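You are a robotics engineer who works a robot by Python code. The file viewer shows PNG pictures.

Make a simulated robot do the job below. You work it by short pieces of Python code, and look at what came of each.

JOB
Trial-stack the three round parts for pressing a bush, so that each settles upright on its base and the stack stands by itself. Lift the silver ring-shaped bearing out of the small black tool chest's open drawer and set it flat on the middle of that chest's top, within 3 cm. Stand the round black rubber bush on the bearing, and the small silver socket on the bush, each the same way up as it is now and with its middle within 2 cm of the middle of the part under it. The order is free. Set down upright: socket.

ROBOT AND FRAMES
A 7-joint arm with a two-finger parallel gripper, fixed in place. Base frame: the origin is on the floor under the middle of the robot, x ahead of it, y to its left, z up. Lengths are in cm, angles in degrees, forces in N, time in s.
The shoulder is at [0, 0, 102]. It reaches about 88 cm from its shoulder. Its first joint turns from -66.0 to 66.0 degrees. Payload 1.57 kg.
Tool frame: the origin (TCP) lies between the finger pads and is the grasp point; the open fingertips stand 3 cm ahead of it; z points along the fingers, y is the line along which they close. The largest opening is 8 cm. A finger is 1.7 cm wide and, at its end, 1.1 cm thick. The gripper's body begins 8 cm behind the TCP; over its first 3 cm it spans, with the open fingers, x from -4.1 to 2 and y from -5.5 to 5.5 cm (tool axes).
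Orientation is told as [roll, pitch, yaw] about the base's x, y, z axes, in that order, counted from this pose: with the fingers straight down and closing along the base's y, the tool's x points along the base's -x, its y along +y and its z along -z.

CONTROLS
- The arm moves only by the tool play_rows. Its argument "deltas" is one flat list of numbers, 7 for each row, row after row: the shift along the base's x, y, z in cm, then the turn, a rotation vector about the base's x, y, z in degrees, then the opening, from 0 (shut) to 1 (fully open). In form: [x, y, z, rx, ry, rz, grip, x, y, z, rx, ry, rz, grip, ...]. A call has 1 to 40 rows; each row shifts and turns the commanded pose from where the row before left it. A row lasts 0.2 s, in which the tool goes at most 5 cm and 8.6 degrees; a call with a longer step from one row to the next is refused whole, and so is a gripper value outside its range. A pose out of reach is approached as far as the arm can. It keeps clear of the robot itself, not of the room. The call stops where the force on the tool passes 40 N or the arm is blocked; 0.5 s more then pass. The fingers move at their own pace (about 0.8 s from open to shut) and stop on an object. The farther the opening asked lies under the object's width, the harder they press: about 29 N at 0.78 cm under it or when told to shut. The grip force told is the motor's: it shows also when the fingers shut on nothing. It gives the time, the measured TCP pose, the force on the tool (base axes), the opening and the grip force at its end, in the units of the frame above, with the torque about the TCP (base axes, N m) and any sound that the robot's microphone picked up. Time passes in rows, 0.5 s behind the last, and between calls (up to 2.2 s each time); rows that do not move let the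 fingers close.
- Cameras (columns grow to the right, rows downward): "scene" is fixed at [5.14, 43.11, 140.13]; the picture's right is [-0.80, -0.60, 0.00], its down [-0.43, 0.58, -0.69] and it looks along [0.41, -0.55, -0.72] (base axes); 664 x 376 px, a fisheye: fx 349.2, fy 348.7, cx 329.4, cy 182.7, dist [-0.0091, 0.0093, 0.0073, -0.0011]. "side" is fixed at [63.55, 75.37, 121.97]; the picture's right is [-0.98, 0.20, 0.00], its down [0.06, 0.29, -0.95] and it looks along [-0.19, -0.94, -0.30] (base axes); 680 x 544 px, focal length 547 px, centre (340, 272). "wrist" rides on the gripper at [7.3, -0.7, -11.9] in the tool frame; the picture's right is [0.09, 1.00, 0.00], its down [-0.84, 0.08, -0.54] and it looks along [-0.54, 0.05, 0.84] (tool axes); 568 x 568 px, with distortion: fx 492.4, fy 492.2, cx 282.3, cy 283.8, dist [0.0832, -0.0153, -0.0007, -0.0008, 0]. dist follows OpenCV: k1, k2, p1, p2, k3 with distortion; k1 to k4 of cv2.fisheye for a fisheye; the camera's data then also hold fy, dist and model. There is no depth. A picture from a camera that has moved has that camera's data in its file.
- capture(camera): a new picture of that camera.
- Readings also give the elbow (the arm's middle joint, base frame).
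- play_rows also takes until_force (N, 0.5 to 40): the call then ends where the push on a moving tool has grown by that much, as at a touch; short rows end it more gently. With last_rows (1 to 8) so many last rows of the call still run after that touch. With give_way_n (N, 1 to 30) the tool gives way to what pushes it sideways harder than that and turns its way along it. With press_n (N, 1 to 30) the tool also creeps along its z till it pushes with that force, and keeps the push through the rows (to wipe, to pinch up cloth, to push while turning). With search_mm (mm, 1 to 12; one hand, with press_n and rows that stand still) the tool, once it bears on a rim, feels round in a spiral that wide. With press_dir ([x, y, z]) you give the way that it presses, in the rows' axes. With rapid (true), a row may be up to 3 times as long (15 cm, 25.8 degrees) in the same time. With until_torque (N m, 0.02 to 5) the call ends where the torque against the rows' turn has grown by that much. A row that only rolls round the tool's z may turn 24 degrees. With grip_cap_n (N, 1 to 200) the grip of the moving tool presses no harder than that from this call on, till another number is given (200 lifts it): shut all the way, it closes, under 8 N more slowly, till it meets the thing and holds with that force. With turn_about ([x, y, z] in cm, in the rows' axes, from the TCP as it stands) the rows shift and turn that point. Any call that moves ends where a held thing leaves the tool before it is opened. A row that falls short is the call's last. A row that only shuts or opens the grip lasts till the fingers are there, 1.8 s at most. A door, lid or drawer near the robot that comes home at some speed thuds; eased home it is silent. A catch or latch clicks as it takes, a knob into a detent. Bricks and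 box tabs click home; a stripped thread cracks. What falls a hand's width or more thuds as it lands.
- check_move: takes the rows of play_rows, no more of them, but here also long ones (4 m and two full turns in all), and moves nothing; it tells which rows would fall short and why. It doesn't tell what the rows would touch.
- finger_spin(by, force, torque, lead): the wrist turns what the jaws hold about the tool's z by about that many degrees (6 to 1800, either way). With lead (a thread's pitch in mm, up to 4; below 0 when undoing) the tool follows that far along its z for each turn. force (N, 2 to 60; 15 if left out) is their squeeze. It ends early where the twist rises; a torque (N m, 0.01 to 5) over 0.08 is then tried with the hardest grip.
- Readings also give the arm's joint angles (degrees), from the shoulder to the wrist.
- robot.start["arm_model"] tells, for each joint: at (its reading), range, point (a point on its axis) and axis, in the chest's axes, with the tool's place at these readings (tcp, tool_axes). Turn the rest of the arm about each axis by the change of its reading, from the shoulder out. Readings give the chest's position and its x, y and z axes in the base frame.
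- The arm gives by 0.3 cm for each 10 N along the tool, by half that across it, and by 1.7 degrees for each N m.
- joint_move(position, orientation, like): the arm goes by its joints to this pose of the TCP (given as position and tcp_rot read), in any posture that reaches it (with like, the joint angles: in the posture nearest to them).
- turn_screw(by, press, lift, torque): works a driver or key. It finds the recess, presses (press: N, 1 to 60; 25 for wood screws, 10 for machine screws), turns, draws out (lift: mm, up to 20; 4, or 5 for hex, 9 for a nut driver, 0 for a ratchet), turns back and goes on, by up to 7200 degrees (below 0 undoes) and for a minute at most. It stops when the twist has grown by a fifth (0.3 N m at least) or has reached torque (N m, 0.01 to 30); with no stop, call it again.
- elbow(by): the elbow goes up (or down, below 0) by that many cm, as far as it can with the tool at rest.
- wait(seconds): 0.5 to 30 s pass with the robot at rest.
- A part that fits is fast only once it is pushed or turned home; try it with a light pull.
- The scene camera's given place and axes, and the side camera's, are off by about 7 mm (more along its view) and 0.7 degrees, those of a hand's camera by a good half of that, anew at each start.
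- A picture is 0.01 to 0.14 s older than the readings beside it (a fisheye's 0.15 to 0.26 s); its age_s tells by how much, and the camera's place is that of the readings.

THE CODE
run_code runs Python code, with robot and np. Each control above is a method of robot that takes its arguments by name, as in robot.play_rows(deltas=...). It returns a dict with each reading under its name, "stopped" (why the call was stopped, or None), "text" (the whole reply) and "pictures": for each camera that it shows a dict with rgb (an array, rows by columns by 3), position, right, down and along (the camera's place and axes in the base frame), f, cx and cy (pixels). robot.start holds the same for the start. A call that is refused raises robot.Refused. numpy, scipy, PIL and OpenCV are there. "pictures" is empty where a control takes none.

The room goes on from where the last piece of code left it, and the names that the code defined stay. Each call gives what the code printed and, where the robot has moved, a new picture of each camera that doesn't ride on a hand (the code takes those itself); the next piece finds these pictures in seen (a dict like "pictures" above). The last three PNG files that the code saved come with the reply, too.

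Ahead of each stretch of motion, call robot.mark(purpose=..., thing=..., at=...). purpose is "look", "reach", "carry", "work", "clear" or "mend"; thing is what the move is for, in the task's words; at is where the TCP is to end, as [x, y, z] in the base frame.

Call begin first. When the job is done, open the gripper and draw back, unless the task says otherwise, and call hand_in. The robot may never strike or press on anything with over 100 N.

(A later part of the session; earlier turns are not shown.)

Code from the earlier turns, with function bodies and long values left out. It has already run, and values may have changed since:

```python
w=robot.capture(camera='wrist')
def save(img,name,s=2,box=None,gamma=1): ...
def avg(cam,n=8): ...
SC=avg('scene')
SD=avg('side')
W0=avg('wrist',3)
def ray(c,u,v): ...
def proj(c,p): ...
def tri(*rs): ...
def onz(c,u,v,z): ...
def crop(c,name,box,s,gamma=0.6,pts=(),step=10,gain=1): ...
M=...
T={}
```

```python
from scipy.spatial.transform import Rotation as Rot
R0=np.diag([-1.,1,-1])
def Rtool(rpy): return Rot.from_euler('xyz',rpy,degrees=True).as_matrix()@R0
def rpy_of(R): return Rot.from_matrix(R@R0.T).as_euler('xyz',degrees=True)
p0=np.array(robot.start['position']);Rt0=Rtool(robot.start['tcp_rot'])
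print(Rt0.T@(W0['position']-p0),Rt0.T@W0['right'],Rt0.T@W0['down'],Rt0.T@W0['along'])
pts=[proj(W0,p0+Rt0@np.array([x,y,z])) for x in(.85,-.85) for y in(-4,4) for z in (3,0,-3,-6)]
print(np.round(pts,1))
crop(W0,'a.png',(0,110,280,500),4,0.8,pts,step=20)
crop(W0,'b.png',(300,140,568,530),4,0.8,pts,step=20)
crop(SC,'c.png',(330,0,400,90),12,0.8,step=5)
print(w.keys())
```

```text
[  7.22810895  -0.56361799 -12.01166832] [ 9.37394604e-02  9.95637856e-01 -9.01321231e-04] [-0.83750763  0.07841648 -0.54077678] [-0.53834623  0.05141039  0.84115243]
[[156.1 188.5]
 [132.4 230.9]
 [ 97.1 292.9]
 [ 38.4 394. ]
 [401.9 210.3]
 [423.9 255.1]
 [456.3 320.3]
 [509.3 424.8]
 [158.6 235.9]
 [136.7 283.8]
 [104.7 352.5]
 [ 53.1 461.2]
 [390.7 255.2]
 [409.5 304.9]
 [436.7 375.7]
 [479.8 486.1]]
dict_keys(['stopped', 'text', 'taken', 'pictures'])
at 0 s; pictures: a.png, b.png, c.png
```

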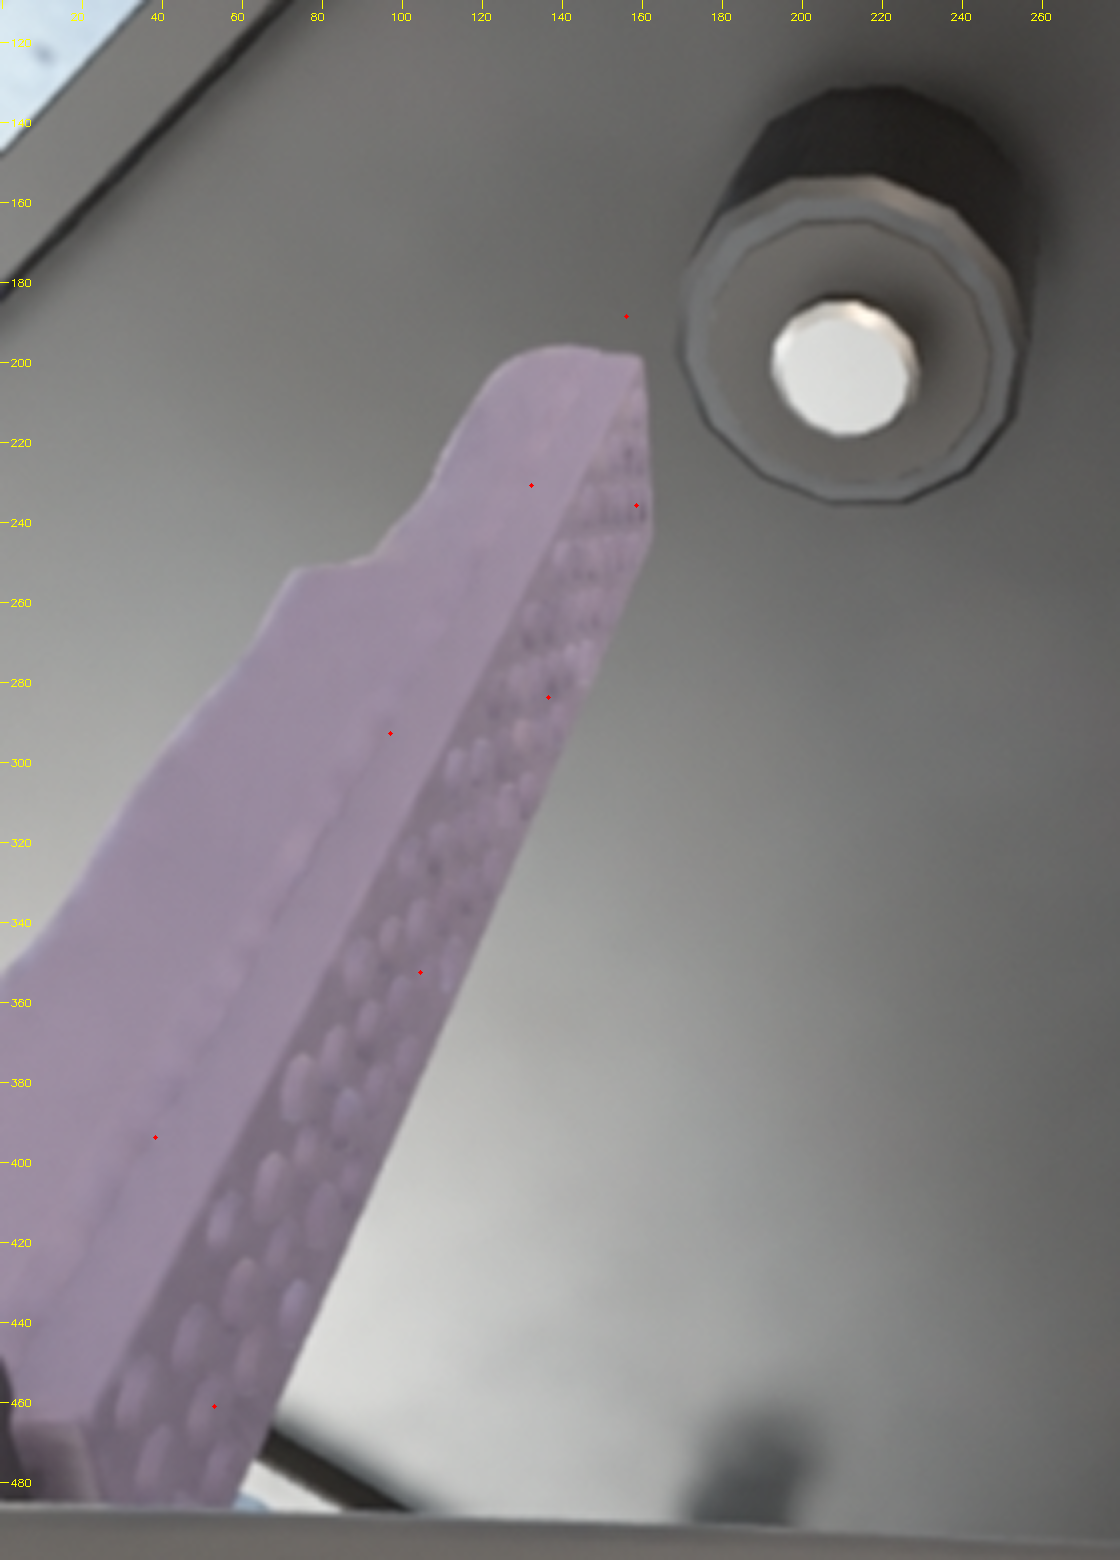

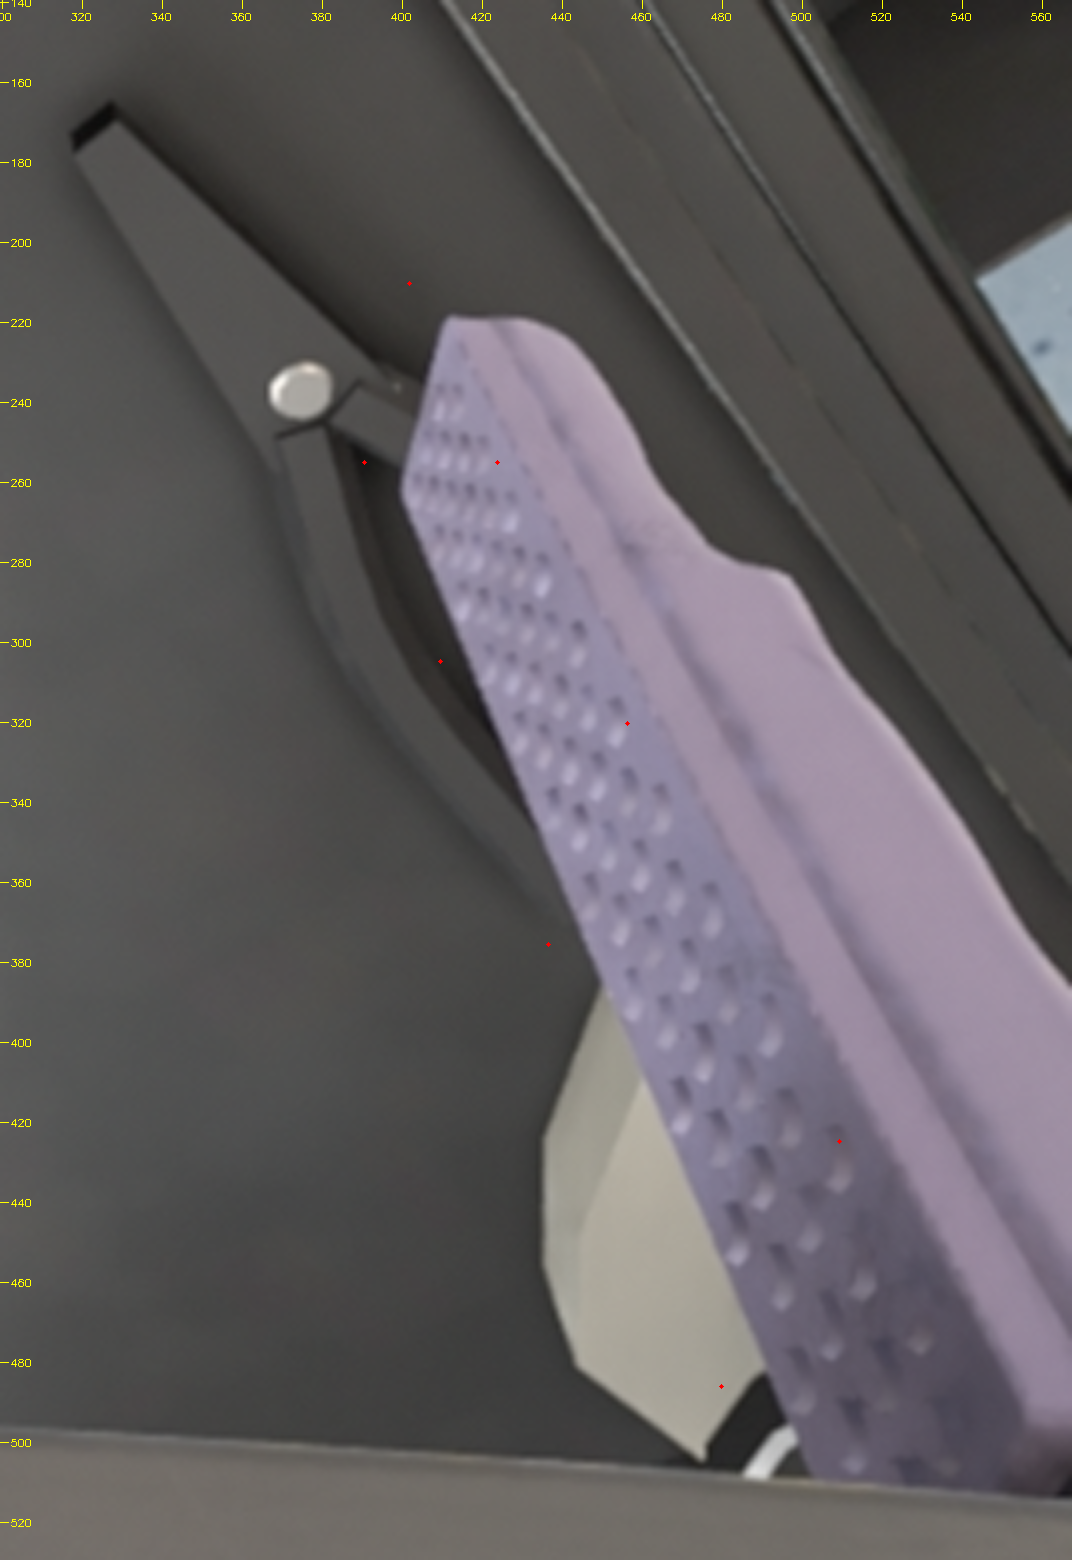

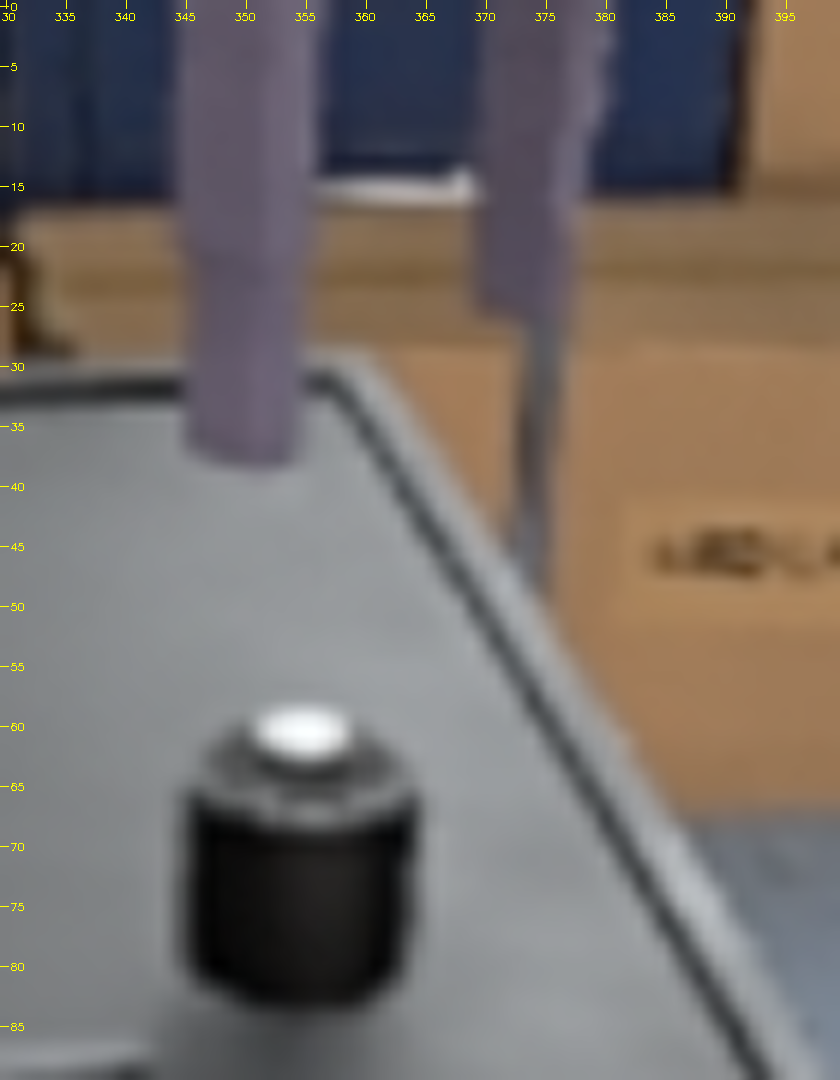

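```python
crop(SD,'a.png',(550,70,680,350),5,0.6)
crop(SC,'b.png',(430,50,580,310),5,0.6)
r=robot.check_move(deltas=[-10,25,-5,0,0,-60,0.5, 0,0,-35,0,0,0,.5]);print(r)
```

```text
{'stopped': None, 'text': 'every row is in reach', 'every row is in reach': '', 'pictures': {}}
at 0 s; pictures: scene, side, a.png, b.png
```

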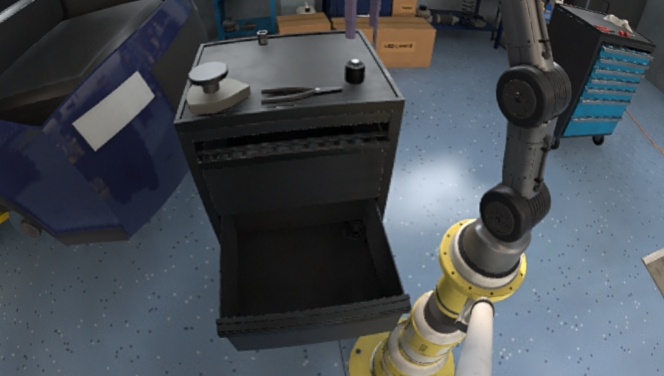

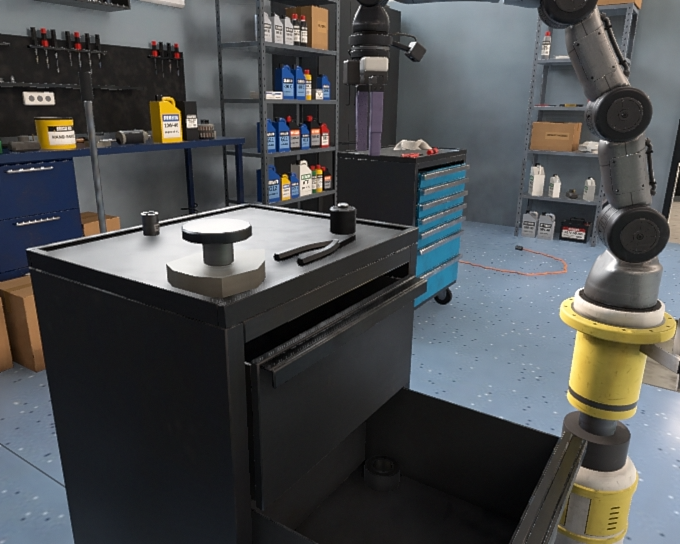

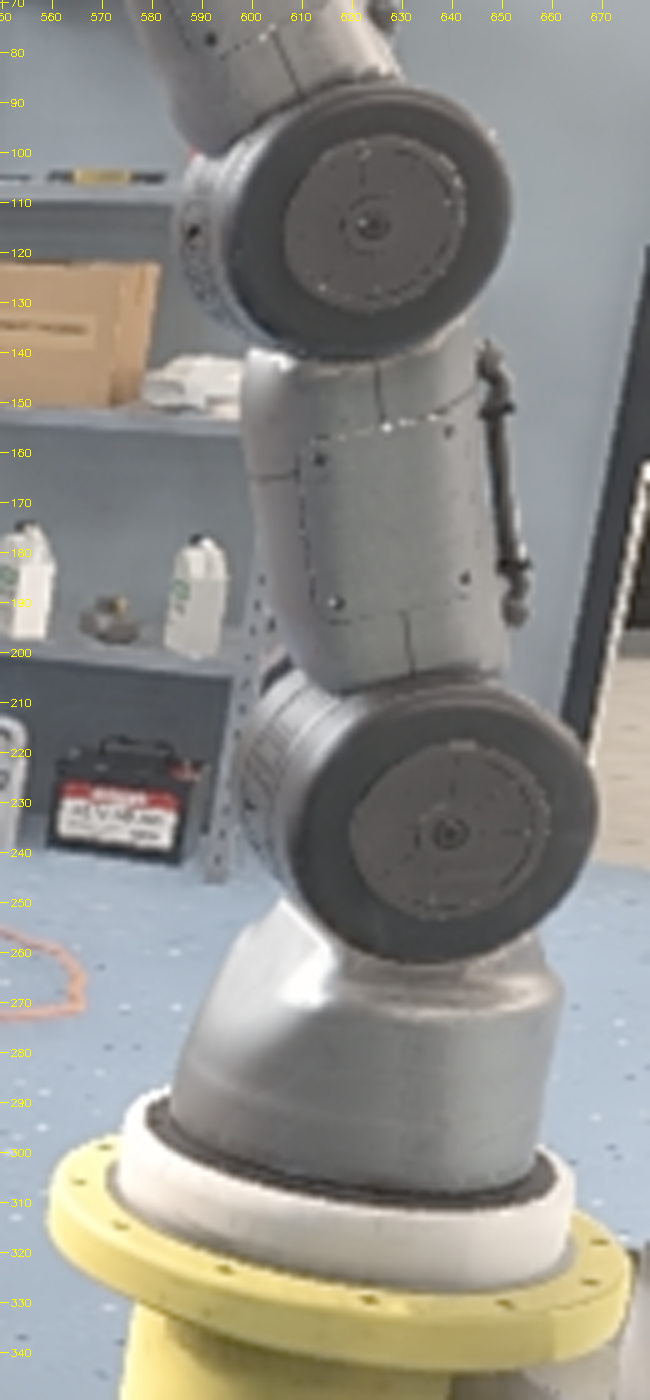

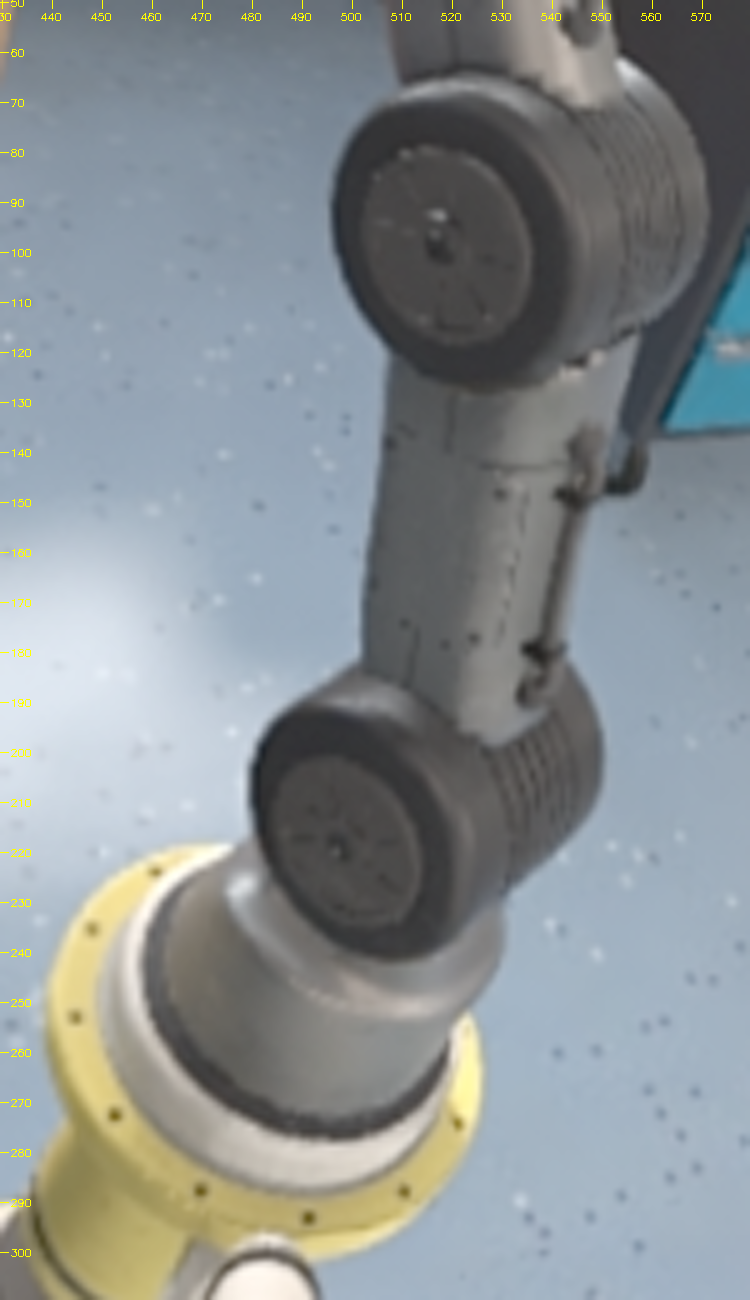

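```python
from scipy.optimize import least_squares
AM=robot.start['arm_model']
def adj(c,x):
    # x: shift (cam axes, cm), rotvec (cam axes, deg)
    B=np.stack([c['right'],c['down'],c['along']],1).astype(float)
    U,_,Vt=np.linalg.svd(B);B=U@Vt
    B2=B@Rot.from_rotvec(np.radians(x[3:])).as_matrix()
    d=dict(c);d['position']=np.array(c['position'])+B@x[:3];d['right'],d['down'],d['along']=B2.T;return d
WT=dict(W0);WT['position']=Rt0.T@(W0['position']-p0)
for k in('right','down','along'):WT[k]=Rt0.T@W0[k]
CAM={'sc':(SC,'csc'),'sd':(SD,'csd'),'w0':(W0,'cw'),'wt':(WT,'cw')}
V={'csc':np.zeros(6),'csd':np.zeros(6),'cw':np.zeros(6),'ch':np.array([30,-19,46,50,40,100.]),'j':np.array([5.,5.]),'fw':np.array([.8]),
   'dr':np.array([4,69,29,-7.4,49.5]),'up':np.array([1.2,3,70.]),'hd':np.array([4,4.,91.])}
for k in('bushtop','socktop','pivot','beartop'):V[k]=T[k][0].copy()
def cf(v,u,n,z):
    a=np.radians(v['ch'][2]);return np.array([v['ch'][0]+u*np.cos(a)-n*np.sin(a),v['ch'][1]+u*np.sin(a)+n*np.cos(a),z])
def tocf(v,p):
    a=np.radians(v['ch'][2]);p=np.array(p,float);dx=p[...,0]-v['ch'][0];dy=p[...,1]-v['ch'][1]
    return np.stack([dx*np.cos(a)+dy*np.sin(a),-dx*np.sin(a)+dy*np.cos(a),p[...,2]],-1)
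OBS=[];LIN=[]
def ob(fn,s=0.7,**k):
    for c,uv in k.items(): OBS.append((fn,c,np.array(uv,float),s))
def ln(f1,f2,c,pts,s=0.7): LIN.append((f1,f2,c,pts,s))
ob(lambda v:cf(v,v['ch'][3],0,v['ch'][5]),sc=M['FL'][0],sd=M['FL'][1])
ob(lambda v:cf(v,0,0,v['ch'][5]),sc=M['FR'][0],sd=M['FR'][1])
ob(lambda v:cf(v,v['ch'][3],-v['ch'][4],v['ch'][5]),sc=M['BL'][0],sd=M['BL'][1])
ob(lambda v:cf(v,0,-v['ch'][4],v['ch'][5]),sc=M['BR'][0],sd=M['BR'][1])
for k in('bushtop','socktop','pivot','beartop'): ob(lambda v,k=k:v[k],0.5,sc=M[k][0],sd=M[k][1])
ob(lambda v:v['bushtop'],1,w0=(210.3,203));ob(lambda v:v['pivot'],1,w0=(375.3,238))
ax=np.array(AM['axis'][1])
ob(lambda v:np.array([0,0,102])+ax*v['j'][0],sc=(497.5,219),sd=(639.5,236))
ob(lambda v:np.array([4.44,-1.9,119.84])+ax*v['j'][1],sc=(517.5,97.5),sd=(624,114.5))
ob(lambda v:p0+[0,4.55,-3],1,sc=(350,37.3),sd=(374.3,155.2))
ob(lambda v:p0+[0,-4.55,-3],1,sc=(373,25.5),sd=(361,150))
for sx,sy,uv in[(1,-1,(160,198.5)),(-1,-1,(163,243.5)),(1,1,(411.7,218.5)),(-1,1,(399.7,262.5))]:
    ob(lambda v,sx=sx,sy=sy:np.array([sx*v['fw'][0],4*sy,3]),1.5,wt=uv)
ln(lambda v:np.array([v['fw'][0],-4,3]),lambda v:np.array([v['fw'][0],-4,-6]),'wt',[(22,462)],3)
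ln(lambda v:np.array([-v['fw'][0],-4,3]),lambda v:np.array([-v['fw'][0],-4,-6]),'wt',[(58,485)],3)
ln(lambda v:np.array([v['fw'][0],4,3]),lambda v:np.array([v['fw'][0],4,-6]),'wt',[(557,490)],3)
ln(lambda v:np.array([-v['fw'][0],4,3]),lambda v:np.array([-v['fw'][0],4,-6]),'wt',[(502,508)],3)
# drawer
ob(lambda v:cf(v,v['dr'][0],v['dr'][3],v['dr'][4]),1.5,sd=(364.5,460))
ob(lambda v:cf(v,v['ch'][3]-v['dr'][0],v['dr'][3],v['dr'][4]),1.5,sc=(237,233.5))
ln(lambda v:cf(v,v['dr'][0],0,v['dr'][4]),lambda v:cf(v,v['dr'][0],20,v['dr'][4]),'sd',[(420,482),(450,494)],1)
ln(lambda v:cf(v,v['dr'][0],0,v['dr'][4]),lambda v:cf(v,v['dr'][0],20,v['dr'][4]),'sc',[(372.5,260),(378.5,280)],1)
ln(lambda v:cf(v,0,v['dr'][3],v['dr'][4]),lambda v:cf(v,40,v['dr'][3],v['dr'][4]),'sd',[(345,479),(295,529)],1)
ln(lambda v:cf(v,0,v['dr'][3],v['dr'][4]),lambda v:cf(v,40,v['dr'][3],v['dr'][4]),'sc',[(332,222.7),(282,228.5)],1)
ln(lambda v:cf(v,v['dr'][0],0,v['dr'][1]),lambda v:cf(v,v['dr'][0],20,v['dr'][1]),'sd',[(410,390),(558,437)],1)
ln(lambda v:cf(v,v['dr'][0],0,v['dr'][1]),lambda v:cf(v,v['dr'][0],20,v['dr'][1]),'sc',[(381.5,222),(402,290)],1)
ln(lambda v:cf(v,v['ch'][3]-v['dr'][0],0,v['dr'][1]),lambda v:cf(v,v['ch'][3]-v['dr'][0],20,v['dr'][1]),'sd',[(253,508),(317,542)],1.5)
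ob(lambda v:cf(v,v['dr'][0],v['dr'][2],v['dr'][1]),3,sd=(559,437.5))
ob(lambda v:cf(v,v['ch'][3]-v['up'][1],v['up'][0],v['up'][2]),1.5,sc=(218,215),sd=(262.5,509.5))
ob(lambda v:cf(v,v['up'][1],v['up'][0],v['up'][2]),2,sc=(378,196.5),sd=(405,385))
ob(lambda v:cf(v,v['ch'][3]-v['hd'][1],v['hd'][0],v['hd'][2]),2,sc=M['handleL'][0],sd=M['handleL'][1])
ob(lambda v:cf(v,v['hd'][1],v['hd'][0],v['hd'][2]),2,sc=M['handleR'][0],sd=M['handleR'][1])
ln(lambda v:cf(v,0,0,v['ch'][5]),lambda v:cf(v,0,-30,v['ch'][5]),'w0',[(0,148),(135,0)],1.5)
PRI=[]
def solve(verbose=True):
    global V,C
    keys=list(V);sz=[len(V[k]) for k in keys];ix=np.cumsum([0]+sz)
    un=lambda x:{k:x[ix[i]:ix[i+1]] for i,k in enumerate(keys)}
    def res(x):
        v=un(x);cs={n:adj(c,v[k]) for n,(c,k) in CAM.items()};r=[]
        for fn,c,uv,s in OBS: r+=list((proj(cs[c],fn(v))-uv)/s)
        for f1,f2,c,pts,s in LIN:
            o=cs[c]['position'];n=np.cross(f1(v)-o,f2(v)-o);n/=np.linalg.norm(n)
            for p in pts: r.append(ray(cs[c],*p)[1]@n*cs[c]['f']/s)
        for k,f in(('csc',1),('csd',1),('cw',.55)): r+=list(v[k]/(f*np.array([.5,.5,.9,.5,.5,.5])))
        for f in PRI: r+=list(np.atleast_1d(f(v)))
        return np.array(r)
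    s=least_squares(res,np.concatenate([V[k] for k in keys]).astype(float),loss='soft_l1',f_scale=2)
    V=un(s.x);sd=un(np.sqrt(np.diag(np.linalg.pinv(s.jac.T@s.jac))))
    C={n:adj(c,V[k]) for n,(c,k) in CAM.items()}
    if verbose:
        for k in keys:print(k,V[k].round(2),'+-',sd[k].round(2))
        print(s.fun.round(1))
np.set_printoptions(suppress=True,linewidth=160)
solve()
print(tocf(V,V['beartop']),cf(V,V['ch'][3]/2,-V['ch'][4]/2,0))
```

```text
csc [ 0.33 -0.26  0.98 -0.26  0.95  0.45] +- [0.34 0.17 0.18 0.14 0.22 0.2 ]
csd [ 0.24  0.62  0.53 -0.13  0.27 -0.59] +- [0.37 0.2  0.23 0.12 0.22 0.12]
cw [-0.25 -0.31  0.35 -0.02  0.05  0.15] +- [0.06 0.07 0.08 0.21 0.2  0.19]
ch [ 29.2  -19.12  45.09  49.69  41.8   99.11] +- [0.09 0.16 0.25 0.15 0.27 0.13]
j [4.83 4.23] +- [0.27 0.28]
fw [0.81] +- [0.03]
dr [ 4.24 67.9  29.95 -7.42 48.13] +- [0.14 0.21 0.48 0.25 0.31]
up [ 1.12  3.73 68.95] +- [0.26 0.23 0.33]
hd [ 3.94  3.7  90.5 ] +- [0.25 0.23 0.24]
bushtop [ 43.14 -20.55 103.45] +- [0.08 0.07 0.11]
socktop [ 76.96 -24.11 102.14] +- [0.19 0.33 0.17]
pivot [ 46.39 -10.56  99.44] +- [0.09 0.09 0.11]
beartop [ 35.6  -14.74  51.35] +- [0.15 0.32 0.34]
[-0.1  0.7 -0.1 -0.3 -0.3 -0.2  0.1 -0.1  0.4  0.1  0.   0.   0.5  0.4 -0.3 -0.1  0.4 -0.2  0.1  0.3 -0.1 -0.2  0.   0.1  0.  -1.2  0.4  0.9  0.1  1.3 -0.5
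 -0.5  0.1  0.2  0.   0.2 -0.5 -1.1  0.3  0.1  0.2  0.8 -0.1 -0.6 -0.2  0.1 -0.2  0.1 -0.1 -0.2 -0.   0.4  0.4 -0.6 -0.1 -0.  -0.2  0.2  0.2 -0.1  0.1 -0.5
 -0.1  0.1  0.  -0.1  1.  -0.3 -0.1  0.6 -1.1 -0.1  0.6 -1.3 -0.4  0.3  0.3  0.1 -0.  -0.6 -0.3  0.  -0.2 -0.1 -0.4 -0.  -0.  -0.3  0.2 -0.3 -0.1  0.  -0.1
  0.2  0.1  0.1 -0.4  0.2 -0.1 -0.1  0.1 -0.2  0.7 -0.5  1.1 -0.5  1.9  0.9  0.5  1.2  0.6 -0.3  0.5 -1.2 -0.9 -1.1  0.7 -0.1  0.2  0.6]
[ 7.62764824 -1.4425916  51.35245077] [ 61.53999046 -16.28292547   0.        ]
at 0 s; pictures: none, as the robot has not moved
```

```python
def circ(c,r,z=None,n=48):
    a=np.linspace(0,2*np.pi,n,endpoint=False);return np.stack([c[0]+r*np.cos(a),c[1]+r*np.sin(a),np.full(n,c[2] if z is None else z)],1)
b=V['beartop']
crop(SD,'a.png',(350,440,420,500),14,0.6,gain=3,pts=proj(C['sd'],np.vstack([circ(b,3.6),circ(b,1.85),circ(b,3.6,48.0)])),step=5)
b=V['bushtop']
pp=np.vstack([circ(b,.85),circ(b,2.25,102.85),circ(b,2.2,98.5)])
crop(SD,'b.png',(315,190,375,245),14,0.6,pts=proj(C['sd'],pp),step=5)
crop(W0,'c.png',(150,115,280,250),7,0.6,pts=proj(C['w0'],pp))
```

```text
at 0 s; pictures: a.png, b.png, c.png
```

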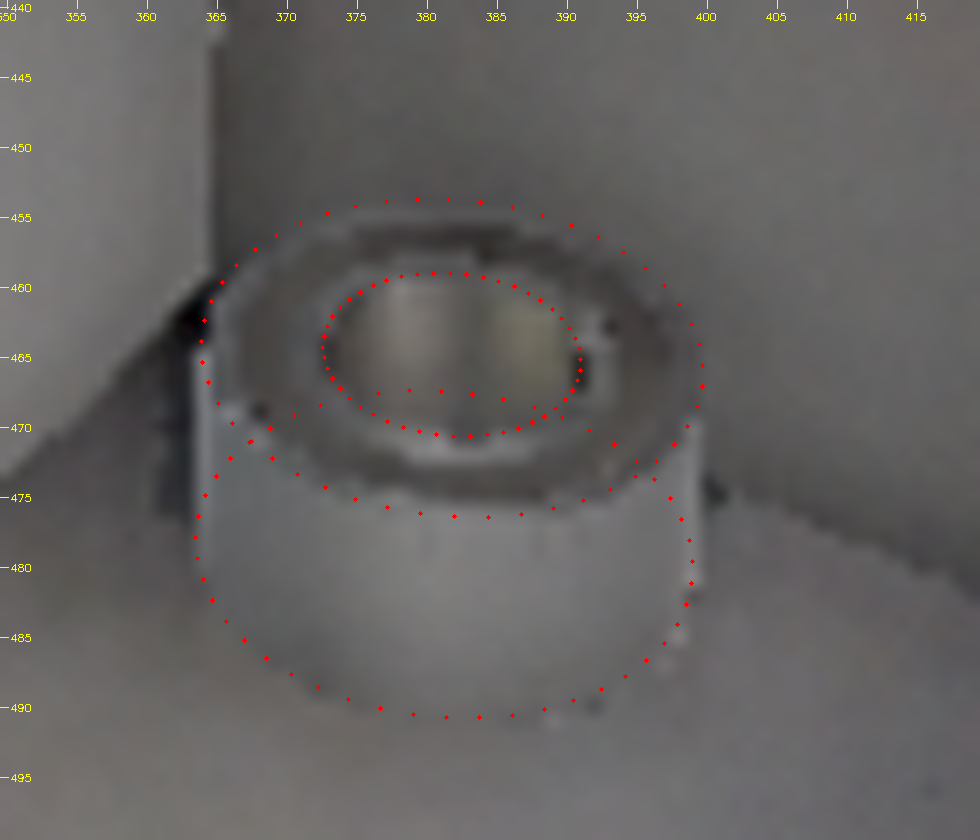

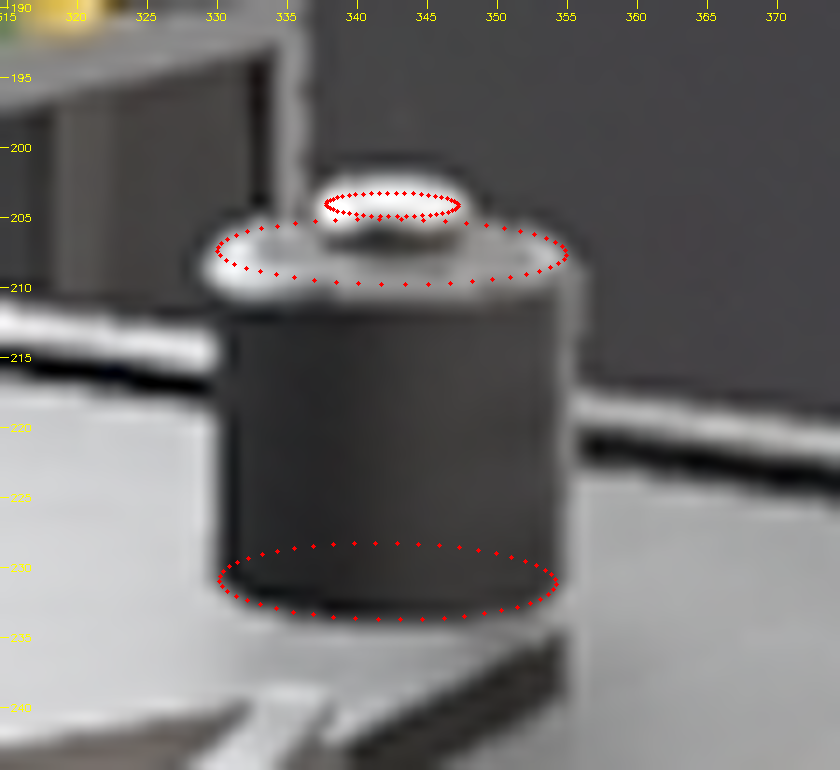

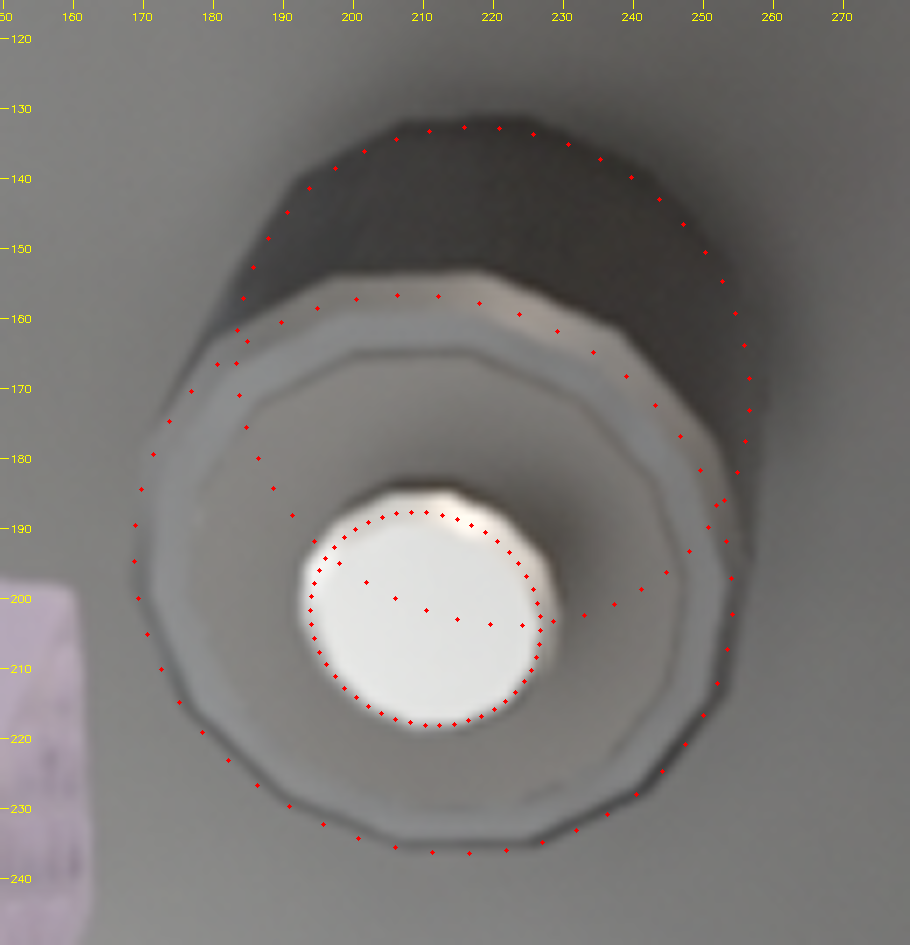

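```python
Q0=np.array(AM['at']);JP=np.array(AM['point'])+[0,0,102];JA=np.array(AM['axis']);JA/=np.linalg.norm(JA,axis=1)[:,None];RNG=np.array(AM['range'])
TCP0=np.array(AM['tcp'])+[0,0,102]
def fk(q):
    R=np.eye(3);t=np.zeros(3);ps=[];axs=[]
    for i in range(7):
        ps.append(R@JP[i]+t);axs.append(R@JA[i])
        Ri=Rot.from_rotvec(JA[i]*np.radians(q[i]-Q0[i])).as_matrix()
        t=R@(JP[i]-Ri@JP[i])+t;R=R@Ri
    return R@TCP0+t,R@R0,np.array(ps),np.array(axs)
def ik(p,R,q,fix3=None,it=60):
    q=np.array(q,float)
    if fix3 is not None:q[2]=fix3
    for _ in range(it):
        pc,Rc,ps,axs=fk(q)
        e=np.r_[(p-pc)/100,Rot.from_matrix(R@Rc.T).as_rotvec()*.3]
        if np.linalg.norm(e)<1e-5:break
        J=np.vstack([np.cross(axs,(pc-ps)/100).T,axs.T*.3])
        if fix3 is not None:J[:,2]=0
        dq=J.T@np.linalg.solve(J@J.T+1e-5*np.eye(6),e)
        dq*=min(1,.2/np.abs(dq).max())
        q=np.clip(q+np.degrees(dq),RNG[:,0],RNG[:,1])
    return q,np.linalg.norm(e)
def Rtilt(az,th):
    # tool leans (wrist displaced) toward azimuth az by th; camera on the low side
    a=np.radians(az);t=np.array([np.cos(a),np.sin(a),0]);th=np.radians(th)
    z=-np.sin(th)*t-np.cos(th)*np.array([0,0,1]);x=np.cos(th)*t-np.sin(th)*np.array([0,0,1])
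    return np.stack([x,np.cross(z,x),z],1)
BOX={'upper':([0,-42,68.8],[49.7,0,99.2]),'upfront':([3.5,0,68.8],[46.2,1.2,90.8]),'handle':([3.5,0,88],[46.2,4.1,90.8]),
'postR':([0,-42,0],[3.8,0,70]),'wallR':([3.8,-8,47],[4.3,30,68.1]),'wallL':([45.4,-8,47],[46,30,68.1]),'back':([4,-8,47],[46,-7.4,68.1]),
'front':([3.5,29.8,47],[46.2,34,68.8]),'floor':([4,-8,47],[46,30,48.05])}
bb=tocf(V,V['bushtop']);BOX['bush']=(bb-[2.3,2.3,5],bb+[2.3,2.3,0])
bb=tocf(V,V['socktop']);BOX['sock']=(bb-[1.4,1.4,3.6],bb+[1.4,1.4,0])
dl=tri(ray(C['sc'],208,71),ray(C['sd'],216.5,225.5))[0];print('dolly',dl,tocf(V,dl));bb=tocf(V,dl);BOX['dolly']=(bb-[8,7,8],bb+[7,7,0])
def boxpts(lo,hi,n=4):
    g=np.stack(np.meshgrid(*[np.linspace(a,b,n) for a,b in zip(lo,hi)]),-1).reshape(-1,3);return g
HAND=np.vstack([boxpts([-4.1,-5.5,-12.5],[2,5.5,-8],6),boxpts([5.8,-3,-15.5],[10,2,-11.3])])
def clear(q,g=3.3,held=None,skip=()):
    p,R,ps,_=fk(q);S=[]
    def seg(nm,a,b,r):S.append((nm,a+np.linspace(0,1,12)[:,None]*(b-a),r))
    seg('l1',ps[1],ps[2],5.3);seg('l2',ps[2],ps[3],5.3);seg('l3',ps[3],ps[4],4.5);seg('l4',ps[4],ps[5],4.2);seg('hand',ps[5],p-R[:,2]*14,3.8)
    S.append(('body',p+HAND@R.T,0))
    F=np.vstack([boxpts([-.85,g/2,-.5],[.85,g/2+1.1,3],3),boxpts([-1,g/2,-8],[1,g/2+2,-.5],4)]);F=np.vstack([F,F*[1,-1,1]])
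    S.append(('fing',p+F@R.T,0))
    if held is not None:S.append(('held',p+held@R.T,0))
    out=[]
    for nm,pts,r in S:
        c=tocf(V,pts)
        for b,(lo,hi) in BOX.items():
            if (nm,b) in skip or nm in skip or b in skip:continue
            d=np.maximum(np.array(lo)-c,c-np.array(hi));dd=np.linalg.norm(np.maximum(d,0),axis=1)+np.minimum(d.max(1),0)
            out.append((round(float(dd.min()-r),1),nm,b))
    return sorted(out)
def grasp_pose(b,az,th,depth=2.4):
    R=Rtilt(az,th);a=np.radians(az);t=np.array([np.cos(a),np.sin(a),0]);r=R[:,1]
    T_=np.radians(th)
    z=b[2]-depth+3*np.cos(T_)+.85*np.sin(T_)
    lead=-3*np.sin(T_)-.85*np.cos(T_); trail=.85/np.cos(T_)+(b[2]-z)*np.tan(T_)
    off=-(lead+trail)/2
    p=np.array([b[0],b[1],z])+t*off+r*2.55
    return p,R,trail-lead
for th in(30,35,40,45):
  for phi in(5,15,25):
    p,R,ext=grasp_pose(V['beartop'],135-phi,th)
    for j3 in(30,80):
        q,e=ik(p,R,[0,60,j3,60,-90,45,0],fix3=j3)
        print(th,phi,j3,round(ext,2),q.round(0),round(e,4),clear(q,skip=('fing',))[:3])
```

```text
dolly [ 64.88   4.26 105.6 ] [ 41.75342899  -8.76233834 105.6       ]
30 5 30 2.86 [   8.   74.   30.   91. -150.   42.  172.] 0.1212 [(-2.6, 'l3', 'handle'), (-2.3, 'l4', 'handle'), (0.3, 'l3', 'upfront')]
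30 5 80 2.86 [   8.   49.   80.   49. -136.   29.  172.] 0.0298 [(0.8, 'body', 'wallR'), (1.4, 'body', 'postR'), (2.0, 'l3', 'handle')]
30 15 30 2.86 [   6.   74.   30.   88. -138.   38.  172.] 0.1222 [(-2.3, 'l3', 'handle'), (-2.0, 'l4', 'handle'), (0.6, 'l3', 'upfront')]
30 15 80 2.86 [   6.   50.   80.   45. -117.   27.  170.] 0.0 [(0.8, 'body', 'wallR'), (1.4, 'body', 'postR'), (2.2, 'hand', 'upfront')]
30 25 30 2.86 [   5.   73.   30.   84. -125.   34.  172.] 0.1069 [(-2.4, 'l3', 'handle'), (-2.1, 'l4', 'handle'), (0.5, 'l3', 'upfront')]
30 25 80 2.86 [  5.  51.  80.  39. -98.  27. 161.] 0.0 [(1.2, 'body', 'wallR'), (1.4, 'hand', 'upfront'), (1.9, 'body', 'postR')]
35 5 30 3.07 [   5.   76.   30.   91. -148.   49.  172.] 0.1268 [(-1.3, 'l3', 'handle'), (-1.0, 'l4', 'handle'), (0.3, 'body', 'wallR')]
35 5 80 3.07 [   5.   52.   80.   49. -136.   35.  172.] 0.0457 [(0.7, 'body', 'wallR'), (1.7, 'body', 'postR'), (2.9, 'hand', 'wallR')]
35 15 30 3.07 [   3.   75.   30.   88. -136.   43.  172.] 0.1266 [(-1.0, 'l3', 'handle'), (-0.7, 'l4', 'handle'), (1.5, 'body', 'wallR')]
35 15 80 3.07 [   3.   52.   80.   44. -119.   33.  172.] 0.0126 [(1.2, 'body', 'wallR'), (2.0, 'body', 'postR'), (3.3, 'l3', 'handle')]
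35 25 30 3.07 [   2.   75.   30.   84. -122.   39.  172.] 0.1096 [(-1.0, 'l3', 'handle'), (-0.7, 'l4', 'handle'), (1.9, 'l3', 'upfront')]
35 25 80 3.07 [   2.   53.   80.   38. -100.   33.  165.] 0.0 [(1.6, 'body', 'wallR'), (2.7, 'body', 'postR'), (2.8, 'hand', 'upfront')]
40 5 30 3.32 [   3.   79.   30.   91. -145.   55.  172.] 0.1317 [(-0.1, 'l3', 'handle'), (0.2, 'body', 'wallR'), (0.3, 'l4', 'handle')]
40 5 80 3.32 [   3.   54.   80.   48. -135.   42.  172.] 0.0559 [(0.7, 'body', 'wallR'), (2.1, 'body', 'postR'), (2.9, 'hand', 'wallR')]
40 15 30 3.32 [   1.   78.   30.   87. -133.   49.  172.] 0.1295 [(0.3, 'l3', 'handle'), (0.6, 'l4', 'handle'), (1.6, 'body', 'wallR')]
40 15 80 3.32 [   1.   55.   80.   43. -118.   39.  172.] 0.0252 [(1.5, 'body', 'wallR'), (2.6, 'body', 'postR'), (4.5, 'l3', 'handle')]
40 25 30 3.32 [  -1.   77.   30.   82. -119.   44.  172.] 0.1102 [(0.3, 'l3', 'handle'), (0.6, 'l4', 'handle'), (2.9, 'body', 'wallR')]
40 25 80 3.32 [  -1.   56.   80.   37. -100.   38.  168.] 0.0 [(1.9, 'body', 'wallR'), (3.4, 'body', 'postR'), (4.2, 'hand', 'upfront')]
45 5 30 3.6 [   1.   81.   30.   89. -142.   60.  172.] 0.1356 [(0.1, 'body', 'wallR'), (1.0, 'l3', 'handle'), (1.8, 'l2', 'handle')]
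45 5 80 3.6 [   1.   57.   80.   47. -134.   48.  172.] 0.0623 [(0.7, 'body', 'wallR'), (2.7, 'body', 'postR'), (3.0, 'hand', 'wallR')]
45 15 30 3.6 [  -2.   80.   30.   85. -129.   54.  172.] 0.1309 [(1.7, 'l3', 'handle'), (1.8, 'body', 'wallR'), (2.2, 'l4', 'handle')]
45 15 80 3.6 [  -2.   58.   80.   41. -117.   44.  172.] 0.0322 [(1.8, 'body', 'wallR'), (3.3, 'body', 'postR'), (4.4, 'body', 'floor')]
45 25 30 3.6 [  -3.   80.   30.   80. -116.   49.  172.] 0.109 [(1.6, 'l3', 'handle'), (2.0, 'l4', 'handle'), (3.1, 'body', 'wallR')]
45 25 80 3.6 [  -3.   59.   80.   34. -100.   43. -172.] 0.0957 [(1.9, 'body', 'wallR'), (4.2, 'body', 'floor'), (4.3, 'body', 'upfront')]
at 0 s; pictures: none, as the robot has not moved
```

```python
camb=np.array([[x,y,z] for x,z in[(7.9,-11.7),(9.6,-13.9),(7.7,-15.8),(5.5,-13.3),(6.6,-11.9),(8.8,-12.8),(8.6,-14.8)] for y in(-2.9,-.7,1.5)])
HAND=np.vstack([boxpts([-4.1,-5.5,-12.5],[2,5.5,-8],6),camb])
FLIP=np.diag([-1.,-1,1])
def graspB(b,az,th,flip,h=2.1,e=1.0):
    R=Rtilt(az,th)
    if flip:R=R@FLIP
    return np.array([b[0],b[1],b[2]-3.3+h])-R[:,2]*(3-e),R
bc=tocf(V,V['beartop']);B0=cf(V,7.9,bc[1],bc[2])
for flip in(0,1):
 for th in(45,50,55,60):
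  for al in(20,25):
    p,R=graspB(B0,45+al,th,flip)
    for j3 in(20,50,80):
        q,e=ik(p,R,[0,60,j3,40,-70,60,140-180*flip],fix3=j3)
        print(flip,th,al,q.round(0),round(e,3),clear(q,8,skip=('fing',))[:3],[c for c in clear(q,8) if c[1]=='fing'][:3] if j3==80 else '')
```

```text
0 45 20 [ -1.  86.  20.  64. -56.  50. 169.] 0.0 [(-1.7, 'l3', 'handle'), (-1.4, 'l4', 'handle'), (-0.8, 'l4', 'upfront')] 
0 45 20 [ -1.  75.  50.  37. -51.  55. 160.] 0.0 [(-0.7, 'l4', 'upfront'), (-0.3, 'hand', 'upfront'), (0.4, 'l3', 'handle')] 
0 45 20 [ -1.  73.  80.   2. -44.  67. 145.] 0.092 [(1.6, 'body', 'wallR'), (3.0, 'l4', 'upfront'), (3.7, 'hand', 'upfront')] [(-0.9, 'fing', 'postR'), (-0.2, 'fing', 'wallR'), (0.1, 'fing', 'floor')]
0 45 25 [ -2.  86.  20.  68. -62.  48. 172.] 0.0 [(-1.1, 'l3', 'handle'), (-0.8, 'l4', 'handle'), (0.5, 'l4', 'upfront')] 
0 45 25 [ -2.  74.  50.  42. -56.  52. 163.] 0.0 [(0.6, 'l4', 'upfront'), (0.8, 'l3', 'handle'), (1.0, 'hand', 'upfront')] 
0 45 25 [ -2.  71.  80.   2. -48.  62. 147.] 0.039 [(2.2, 'l4', 'upfront'), (2.6, 'hand', 'upfront'), (3.3, 'body', 'wallR')] [(-0.2, 'fing', 'floor'), (-0.2, 'fing', 'wallR'), (2.3, 'fing', 'postR')]
0 50 20 [ -3.  89.  20.  59. -55.  56. 168.] 0.0 [(-0.3, 'l3', 'handle'), (-0.1, 'l4', 'upfront'), (0.4, 'l4', 'handle')] 
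0 50 20 [ -3.  79.  50.  31. -50.  62. 159.] 0.0 [(0.1, 'l4', 'upfront'), (1.0, 'hand', 'upfront'), (1.3, 'l4', 'upper')] 
0 50 20 [ -3.  77.  80.   2. -45.  75. 144.] 0.154 [(-0.1, 'body', 'wallR'), (1.6, 'body', 'floor'), (3.9, 'body', 'postR')] [(-0.2, 'fing', 'wallR'), (1.2, 'fing', 'floor'), (1.4, 'fing', 'postR')]
0 50 25 [ -4.  88.  20.  63. -60.  54. 170.] 0.0 [(0.3, 'l3', 'handle'), (0.8, 'l4', 'handle'), (1.3, 'l4', 'upfront')] 
0 50 25 [ -4.  77.  50.  36. -55.  58. 162.] 0.0 [(1.5, 'l4', 'upfront'), (2.2, 'hand', 'upfront'), (2.4, 'l3', 'handle')] 
0 50 25 [ -4.  75.  80.   2. -48.  70. 146.] 0.107 [(1.0, 'body', 'wallR'), (2.3, 'body', 'floor'), (5.4, 'body', 'postR')] [(-0.8, 'fing', 'postR'), (-0.2, 'fing', 'wallR'), (0.1, 'fing', 'floor')]
0 55 20 [ -4.  93.  20.  53. -53.  63. 166.] 0.0 [(0.6, 'l4', 'upfront'), (1.3, 'l3', 'handle'), (1.8, 'l4', 'upper')] 
0 55 20 [ -4.  83.  50.  22. -50.  69. 158.] 0.0 [(1.1, 'l4', 'upfront'), (2.2, 'l4', 'upper'), (2.5, 'hand', 'upfront')] 
0 55 20 [ -4.  81.  80.   2. -46.  82. 142.] 0.215 [(-0.2, 'body', 'wallR'), (0.1, 'body', 'floor'), (2.2, 'hand', 'wallR')] [(-0.2, 'fing', 'wallR'), (2.9, 'fing', 'floor'), (4.1, 'fing', 'postR')]
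0 55 25 [ -5.  92.  20.  58. -59.  60. 169.] 0.0 [(1.8, 'l3', 'handle'), (2.0, 'l4', 'upfront'), (2.7, 'l4', 'handle')] 
0 55 25 [ -5.  82.  50.  29. -55.  65. 160.] 0.0 [(2.4, 'l4', 'upfront'), (3.4, 'body', 'back'), (3.4, 'body', 'floor')] 
0 55 25 [ -5.  80.  80.   2. -49.  77. 144.] 0.168 [(-0.2, 'body', 'wallR'), (0.3, 'body', 'floor'), (3.7, 'hand', 'wallR')] [(-0.2, 'fing', 'wallR'), (1.6, 'fing', 'floor'), (1.9, 'fing', 'postR')]
0 60 20 [ -6.  96.  20.  47. -53.  70. 165.] 0.0 [(1.4, 'l4', 'upfront'), (1.7, 'body', 'floor'), (2.6, 'l4', 'upper')] 
0 60 20 [ -6.  89.  50.  12. -50.  77. 155.] 0.0 [(1.7, 'body', 'floor'), (2.2, 'l4', 'upfront'), (3.0, 'body', 'back')] 
0 60 20 [ -6.  85.  80.   2. -48.  91. 139.] 0.277 [(-0.4, 'body', 'floor'), (-0.2, 'body', 'wallR'), (-0.1, 'hand', 'wallR')] [(0.3, 'fing', 'wallR'), (3.5, 'fing', 'floor'), (6.8, 'fing', 'postR')]
0 60 25 [ -7.  95.  20.  52. -58.  66. 167.] 0.0 [(1.7, 'body', 'floor'), (2.8, 'l4', 'upfront'), (3.4, 'l3', 'handle')] 
0 60 25 [ -7.  87.  50.  20. -54.  72. 158.] 0.0 [(1.7, 'body', 'floor'), (3.5, 'l4', 'upfront'), (3.8, 'body', 'back')] 
0 60 25 [ -7.  84.  80.   2. -51.  85. 142.] 0.226 [(-0.5, 'body', 'floor'), (-0.2, 'body', 'wallR'), (1.4, 'hand', 'wallR')] [(0.2, 'fing', 'wallR'), (2.5, 'fing', 'floor'), (4.4, 'fing', 'postR')]
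1 45 20 [ -1.  86.  20.  64. -56.  50. -11.] 0.0 [(-1.7, 'l3', 'handle'), (-1.4, 'l4', 'handle'), (-0.8, 'l4', 'upfront')] 
1 45 20 [ -1.  75.  50.  37. -51.  55. -20.] 0.0 [(-0.7, 'l4', 'upfront'), (-0.3, 'hand', 'upfront'), (0.4, 'l3', 'handle')] 
1 45 20 [ -1.  73.  80.   2. -44.  67. -35.] 0.091 [(2.5, 'body', 'upfront'), (2.6, 'body', 'upper'), (2.8, 'body', 'wallR')] [(-0.9, 'fing', 'postR'), (-0.2, 'fing', 'wallR'), (0.1, 'fing', 'floor')]
1 45 25 [ -2.  86.  20.  68. -62.  48.  -8.] 0.0 [(-1.1, 'l3', 'handle'), (-0.8, 'l4', 'handle'), (0.5, 'l4', 'upfront')] 
1 45 25 [ -2.  74.  50.  42. -56.  52. -17.] 0.0 [(0.6, 'body', 'upfront'), (0.6, 'body', 'upper'), (0.6, 'l4', 'upfront')] 
1 45 25 [ -2.  71.  80.   2. -48.  62. -33.] 0.039 [(1.5, 'body', 'upfront'), (1.6, 'body', 'upper'), (2.2, 'l4', 'upfront')] [(-0.2, 'fing', 'floor'), (-0.2, 'fing', 'wallR'), (2.3, 'fing', 'postR')]
1 50 20 [ -3.  89.  20.  59. -55.  56. -12.] 0.0 [(-0.3, 'l3', 'handle'), (-0.1, 'l4', 'upfront'), (0.4, 'l4', 'handle')] 
1 50 20 [ -3.  79.  50.  31. -50.  62. -21.] 0.0 [(0.1, 'l4', 'upfront'), (1.0, 'hand', 'upfront'), (1.1, 'body', 'upfront')] 
1 50 20 [ -3.  77.  80.   2. -45.  75. -36.] 0.154 [(0.5, 'body', 'wallR'), (2.1, 'body', 'floor'), (4.0, 'body', 'upfront')] [(-0.2, 'fing', 'wallR'), (1.2, 'fing', 'floor'), (1.4, 'fing', 'postR')]
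1 50 25 [ -4.  88.  20.  63. -60.  54. -10.] 0.0 [(0.3, 'l3', 'handle'), (0.8, 'l4', 'handle'), (1.1, 'body', 'upfront')] 
1 50 25 [ -4.  77.  50.  36. -55.  58. -18.] 0.0 [(1.1, 'body', 'upfront'), (1.1, 'body', 'upper'), (1.5, 'l4', 'upfront')] 
1 50 25 [ -4.  75.  80.   2. -48.  70. -34.] 0.107 [(1.9, 'body', 'wallR'), (2.6, 'body', 'floor'), (3.4, 'body', 'upfront')] [(-0.8, 'fing', 'postR'), (-0.2, 'fing', 'wallR'), (0.1, 'fing', 'floor')]
1 55 20 [ -4.  93.  20.  53. -53.  63. -14.] 0.0 [(0.6, 'l4', 'upfront'), (1.3, 'l3', 'handle'), (1.7, 'body', 'upfront')] 
1 55 20 [ -4.  83.  50.  23. -50.  69. -22.] 0.0 [(1.1, 'l4', 'upfront'), (1.7, 'body', 'upfront'), (1.7, 'body', 'upper')] 
1 55 20 [ -4.  81.  80.   2. -46.  82. -38.] 0.215 [(-0.2, 'body', 'wallR'), (1.3, 'body', 'floor'), (2.2, 'hand', 'wallR')] [(-0.2, 'fing', 'wallR'), (2.9, 'fing', 'floor'), (4.1, 'fing', 'postR')]
1 55 25 [ -5.  92.  20.  58. -59.  60. -11.] 0.0 [(1.7, 'body', 'upfront'), (1.7, 'body', 'upper'), (1.8, 'l3', 'handle')] 
1 55 25 [ -5.  81.  50.  29. -55.  65. -20.] 0.0 [(1.7, 'body', 'upfront'), (1.7, 'body', 'upper'), (2.4, 'l4', 'upfront')] 
1 55 25 [ -5.  80.  80.   2. -49.  77. -36.] 0.168 [(-0.1, 'body', 'wallR'), (1.3, 'body', 'floor'), (3.7, 'hand', 'wallR')] [(-0.2, 'fing', 'wallR'), (1.6, 'fing', 'floor'), (1.9, 'fing', 'postR')]
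1 60 20 [ -6.  96.  20.  47. -53.  69. -15.] 0.0 [(1.4, 'l4', 'upfront'), (2.4, 'body', 'upfront'), (2.4, 'body', 'upper')] 
1 60 20 [ -6.  89.  50.  12. -50.  77. -25.] 0.0 [(2.2, 'l4', 'upfront'), (2.4, 'body', 'upfront'), (2.4, 'body', 'upper')] 
1 60 20 [ -6.  85.  80.   2. -48.  91. -41.] 0.277 [(-0.2, 'body', 'wallR'), (-0.1, 'hand', 'wallR'), (1.3, 'body', 'floor')] [(0.3, 'fing', 'wallR'), (3.5, 'fing', 'floor'), (6.8, 'fing', 'postR')]
1 60 25 [ -7.  95.  20.  52. -58.  66. -13.] 0.0 [(2.4, 'body', 'upfront'), (2.4, 'body', 'upper'), (2.8, 'l4', 'upfront')] 
1 60 25 [ -7.  87.  50.  20. -54.  72. -22.] 0.0 [(2.4, 'body', 'upfront'), (2.4, 'body', 'upper'), (3.5, 'l4', 'upfront')] 
1 60 25 [ -7.  84.  80.   2. -51.  85. -38.] 0.226 [(-0.2, 'body', 'wallR'), (0.6, 'body', 'floor'), (1.4, 'hand', 'wallR')] [(0.1, 'fing', 'wallR'), (2.5, 'fing', 'floor'), (4.4, 'fing', 'postR')]
at 0 s; pictures: none, as the robot has not moved
```

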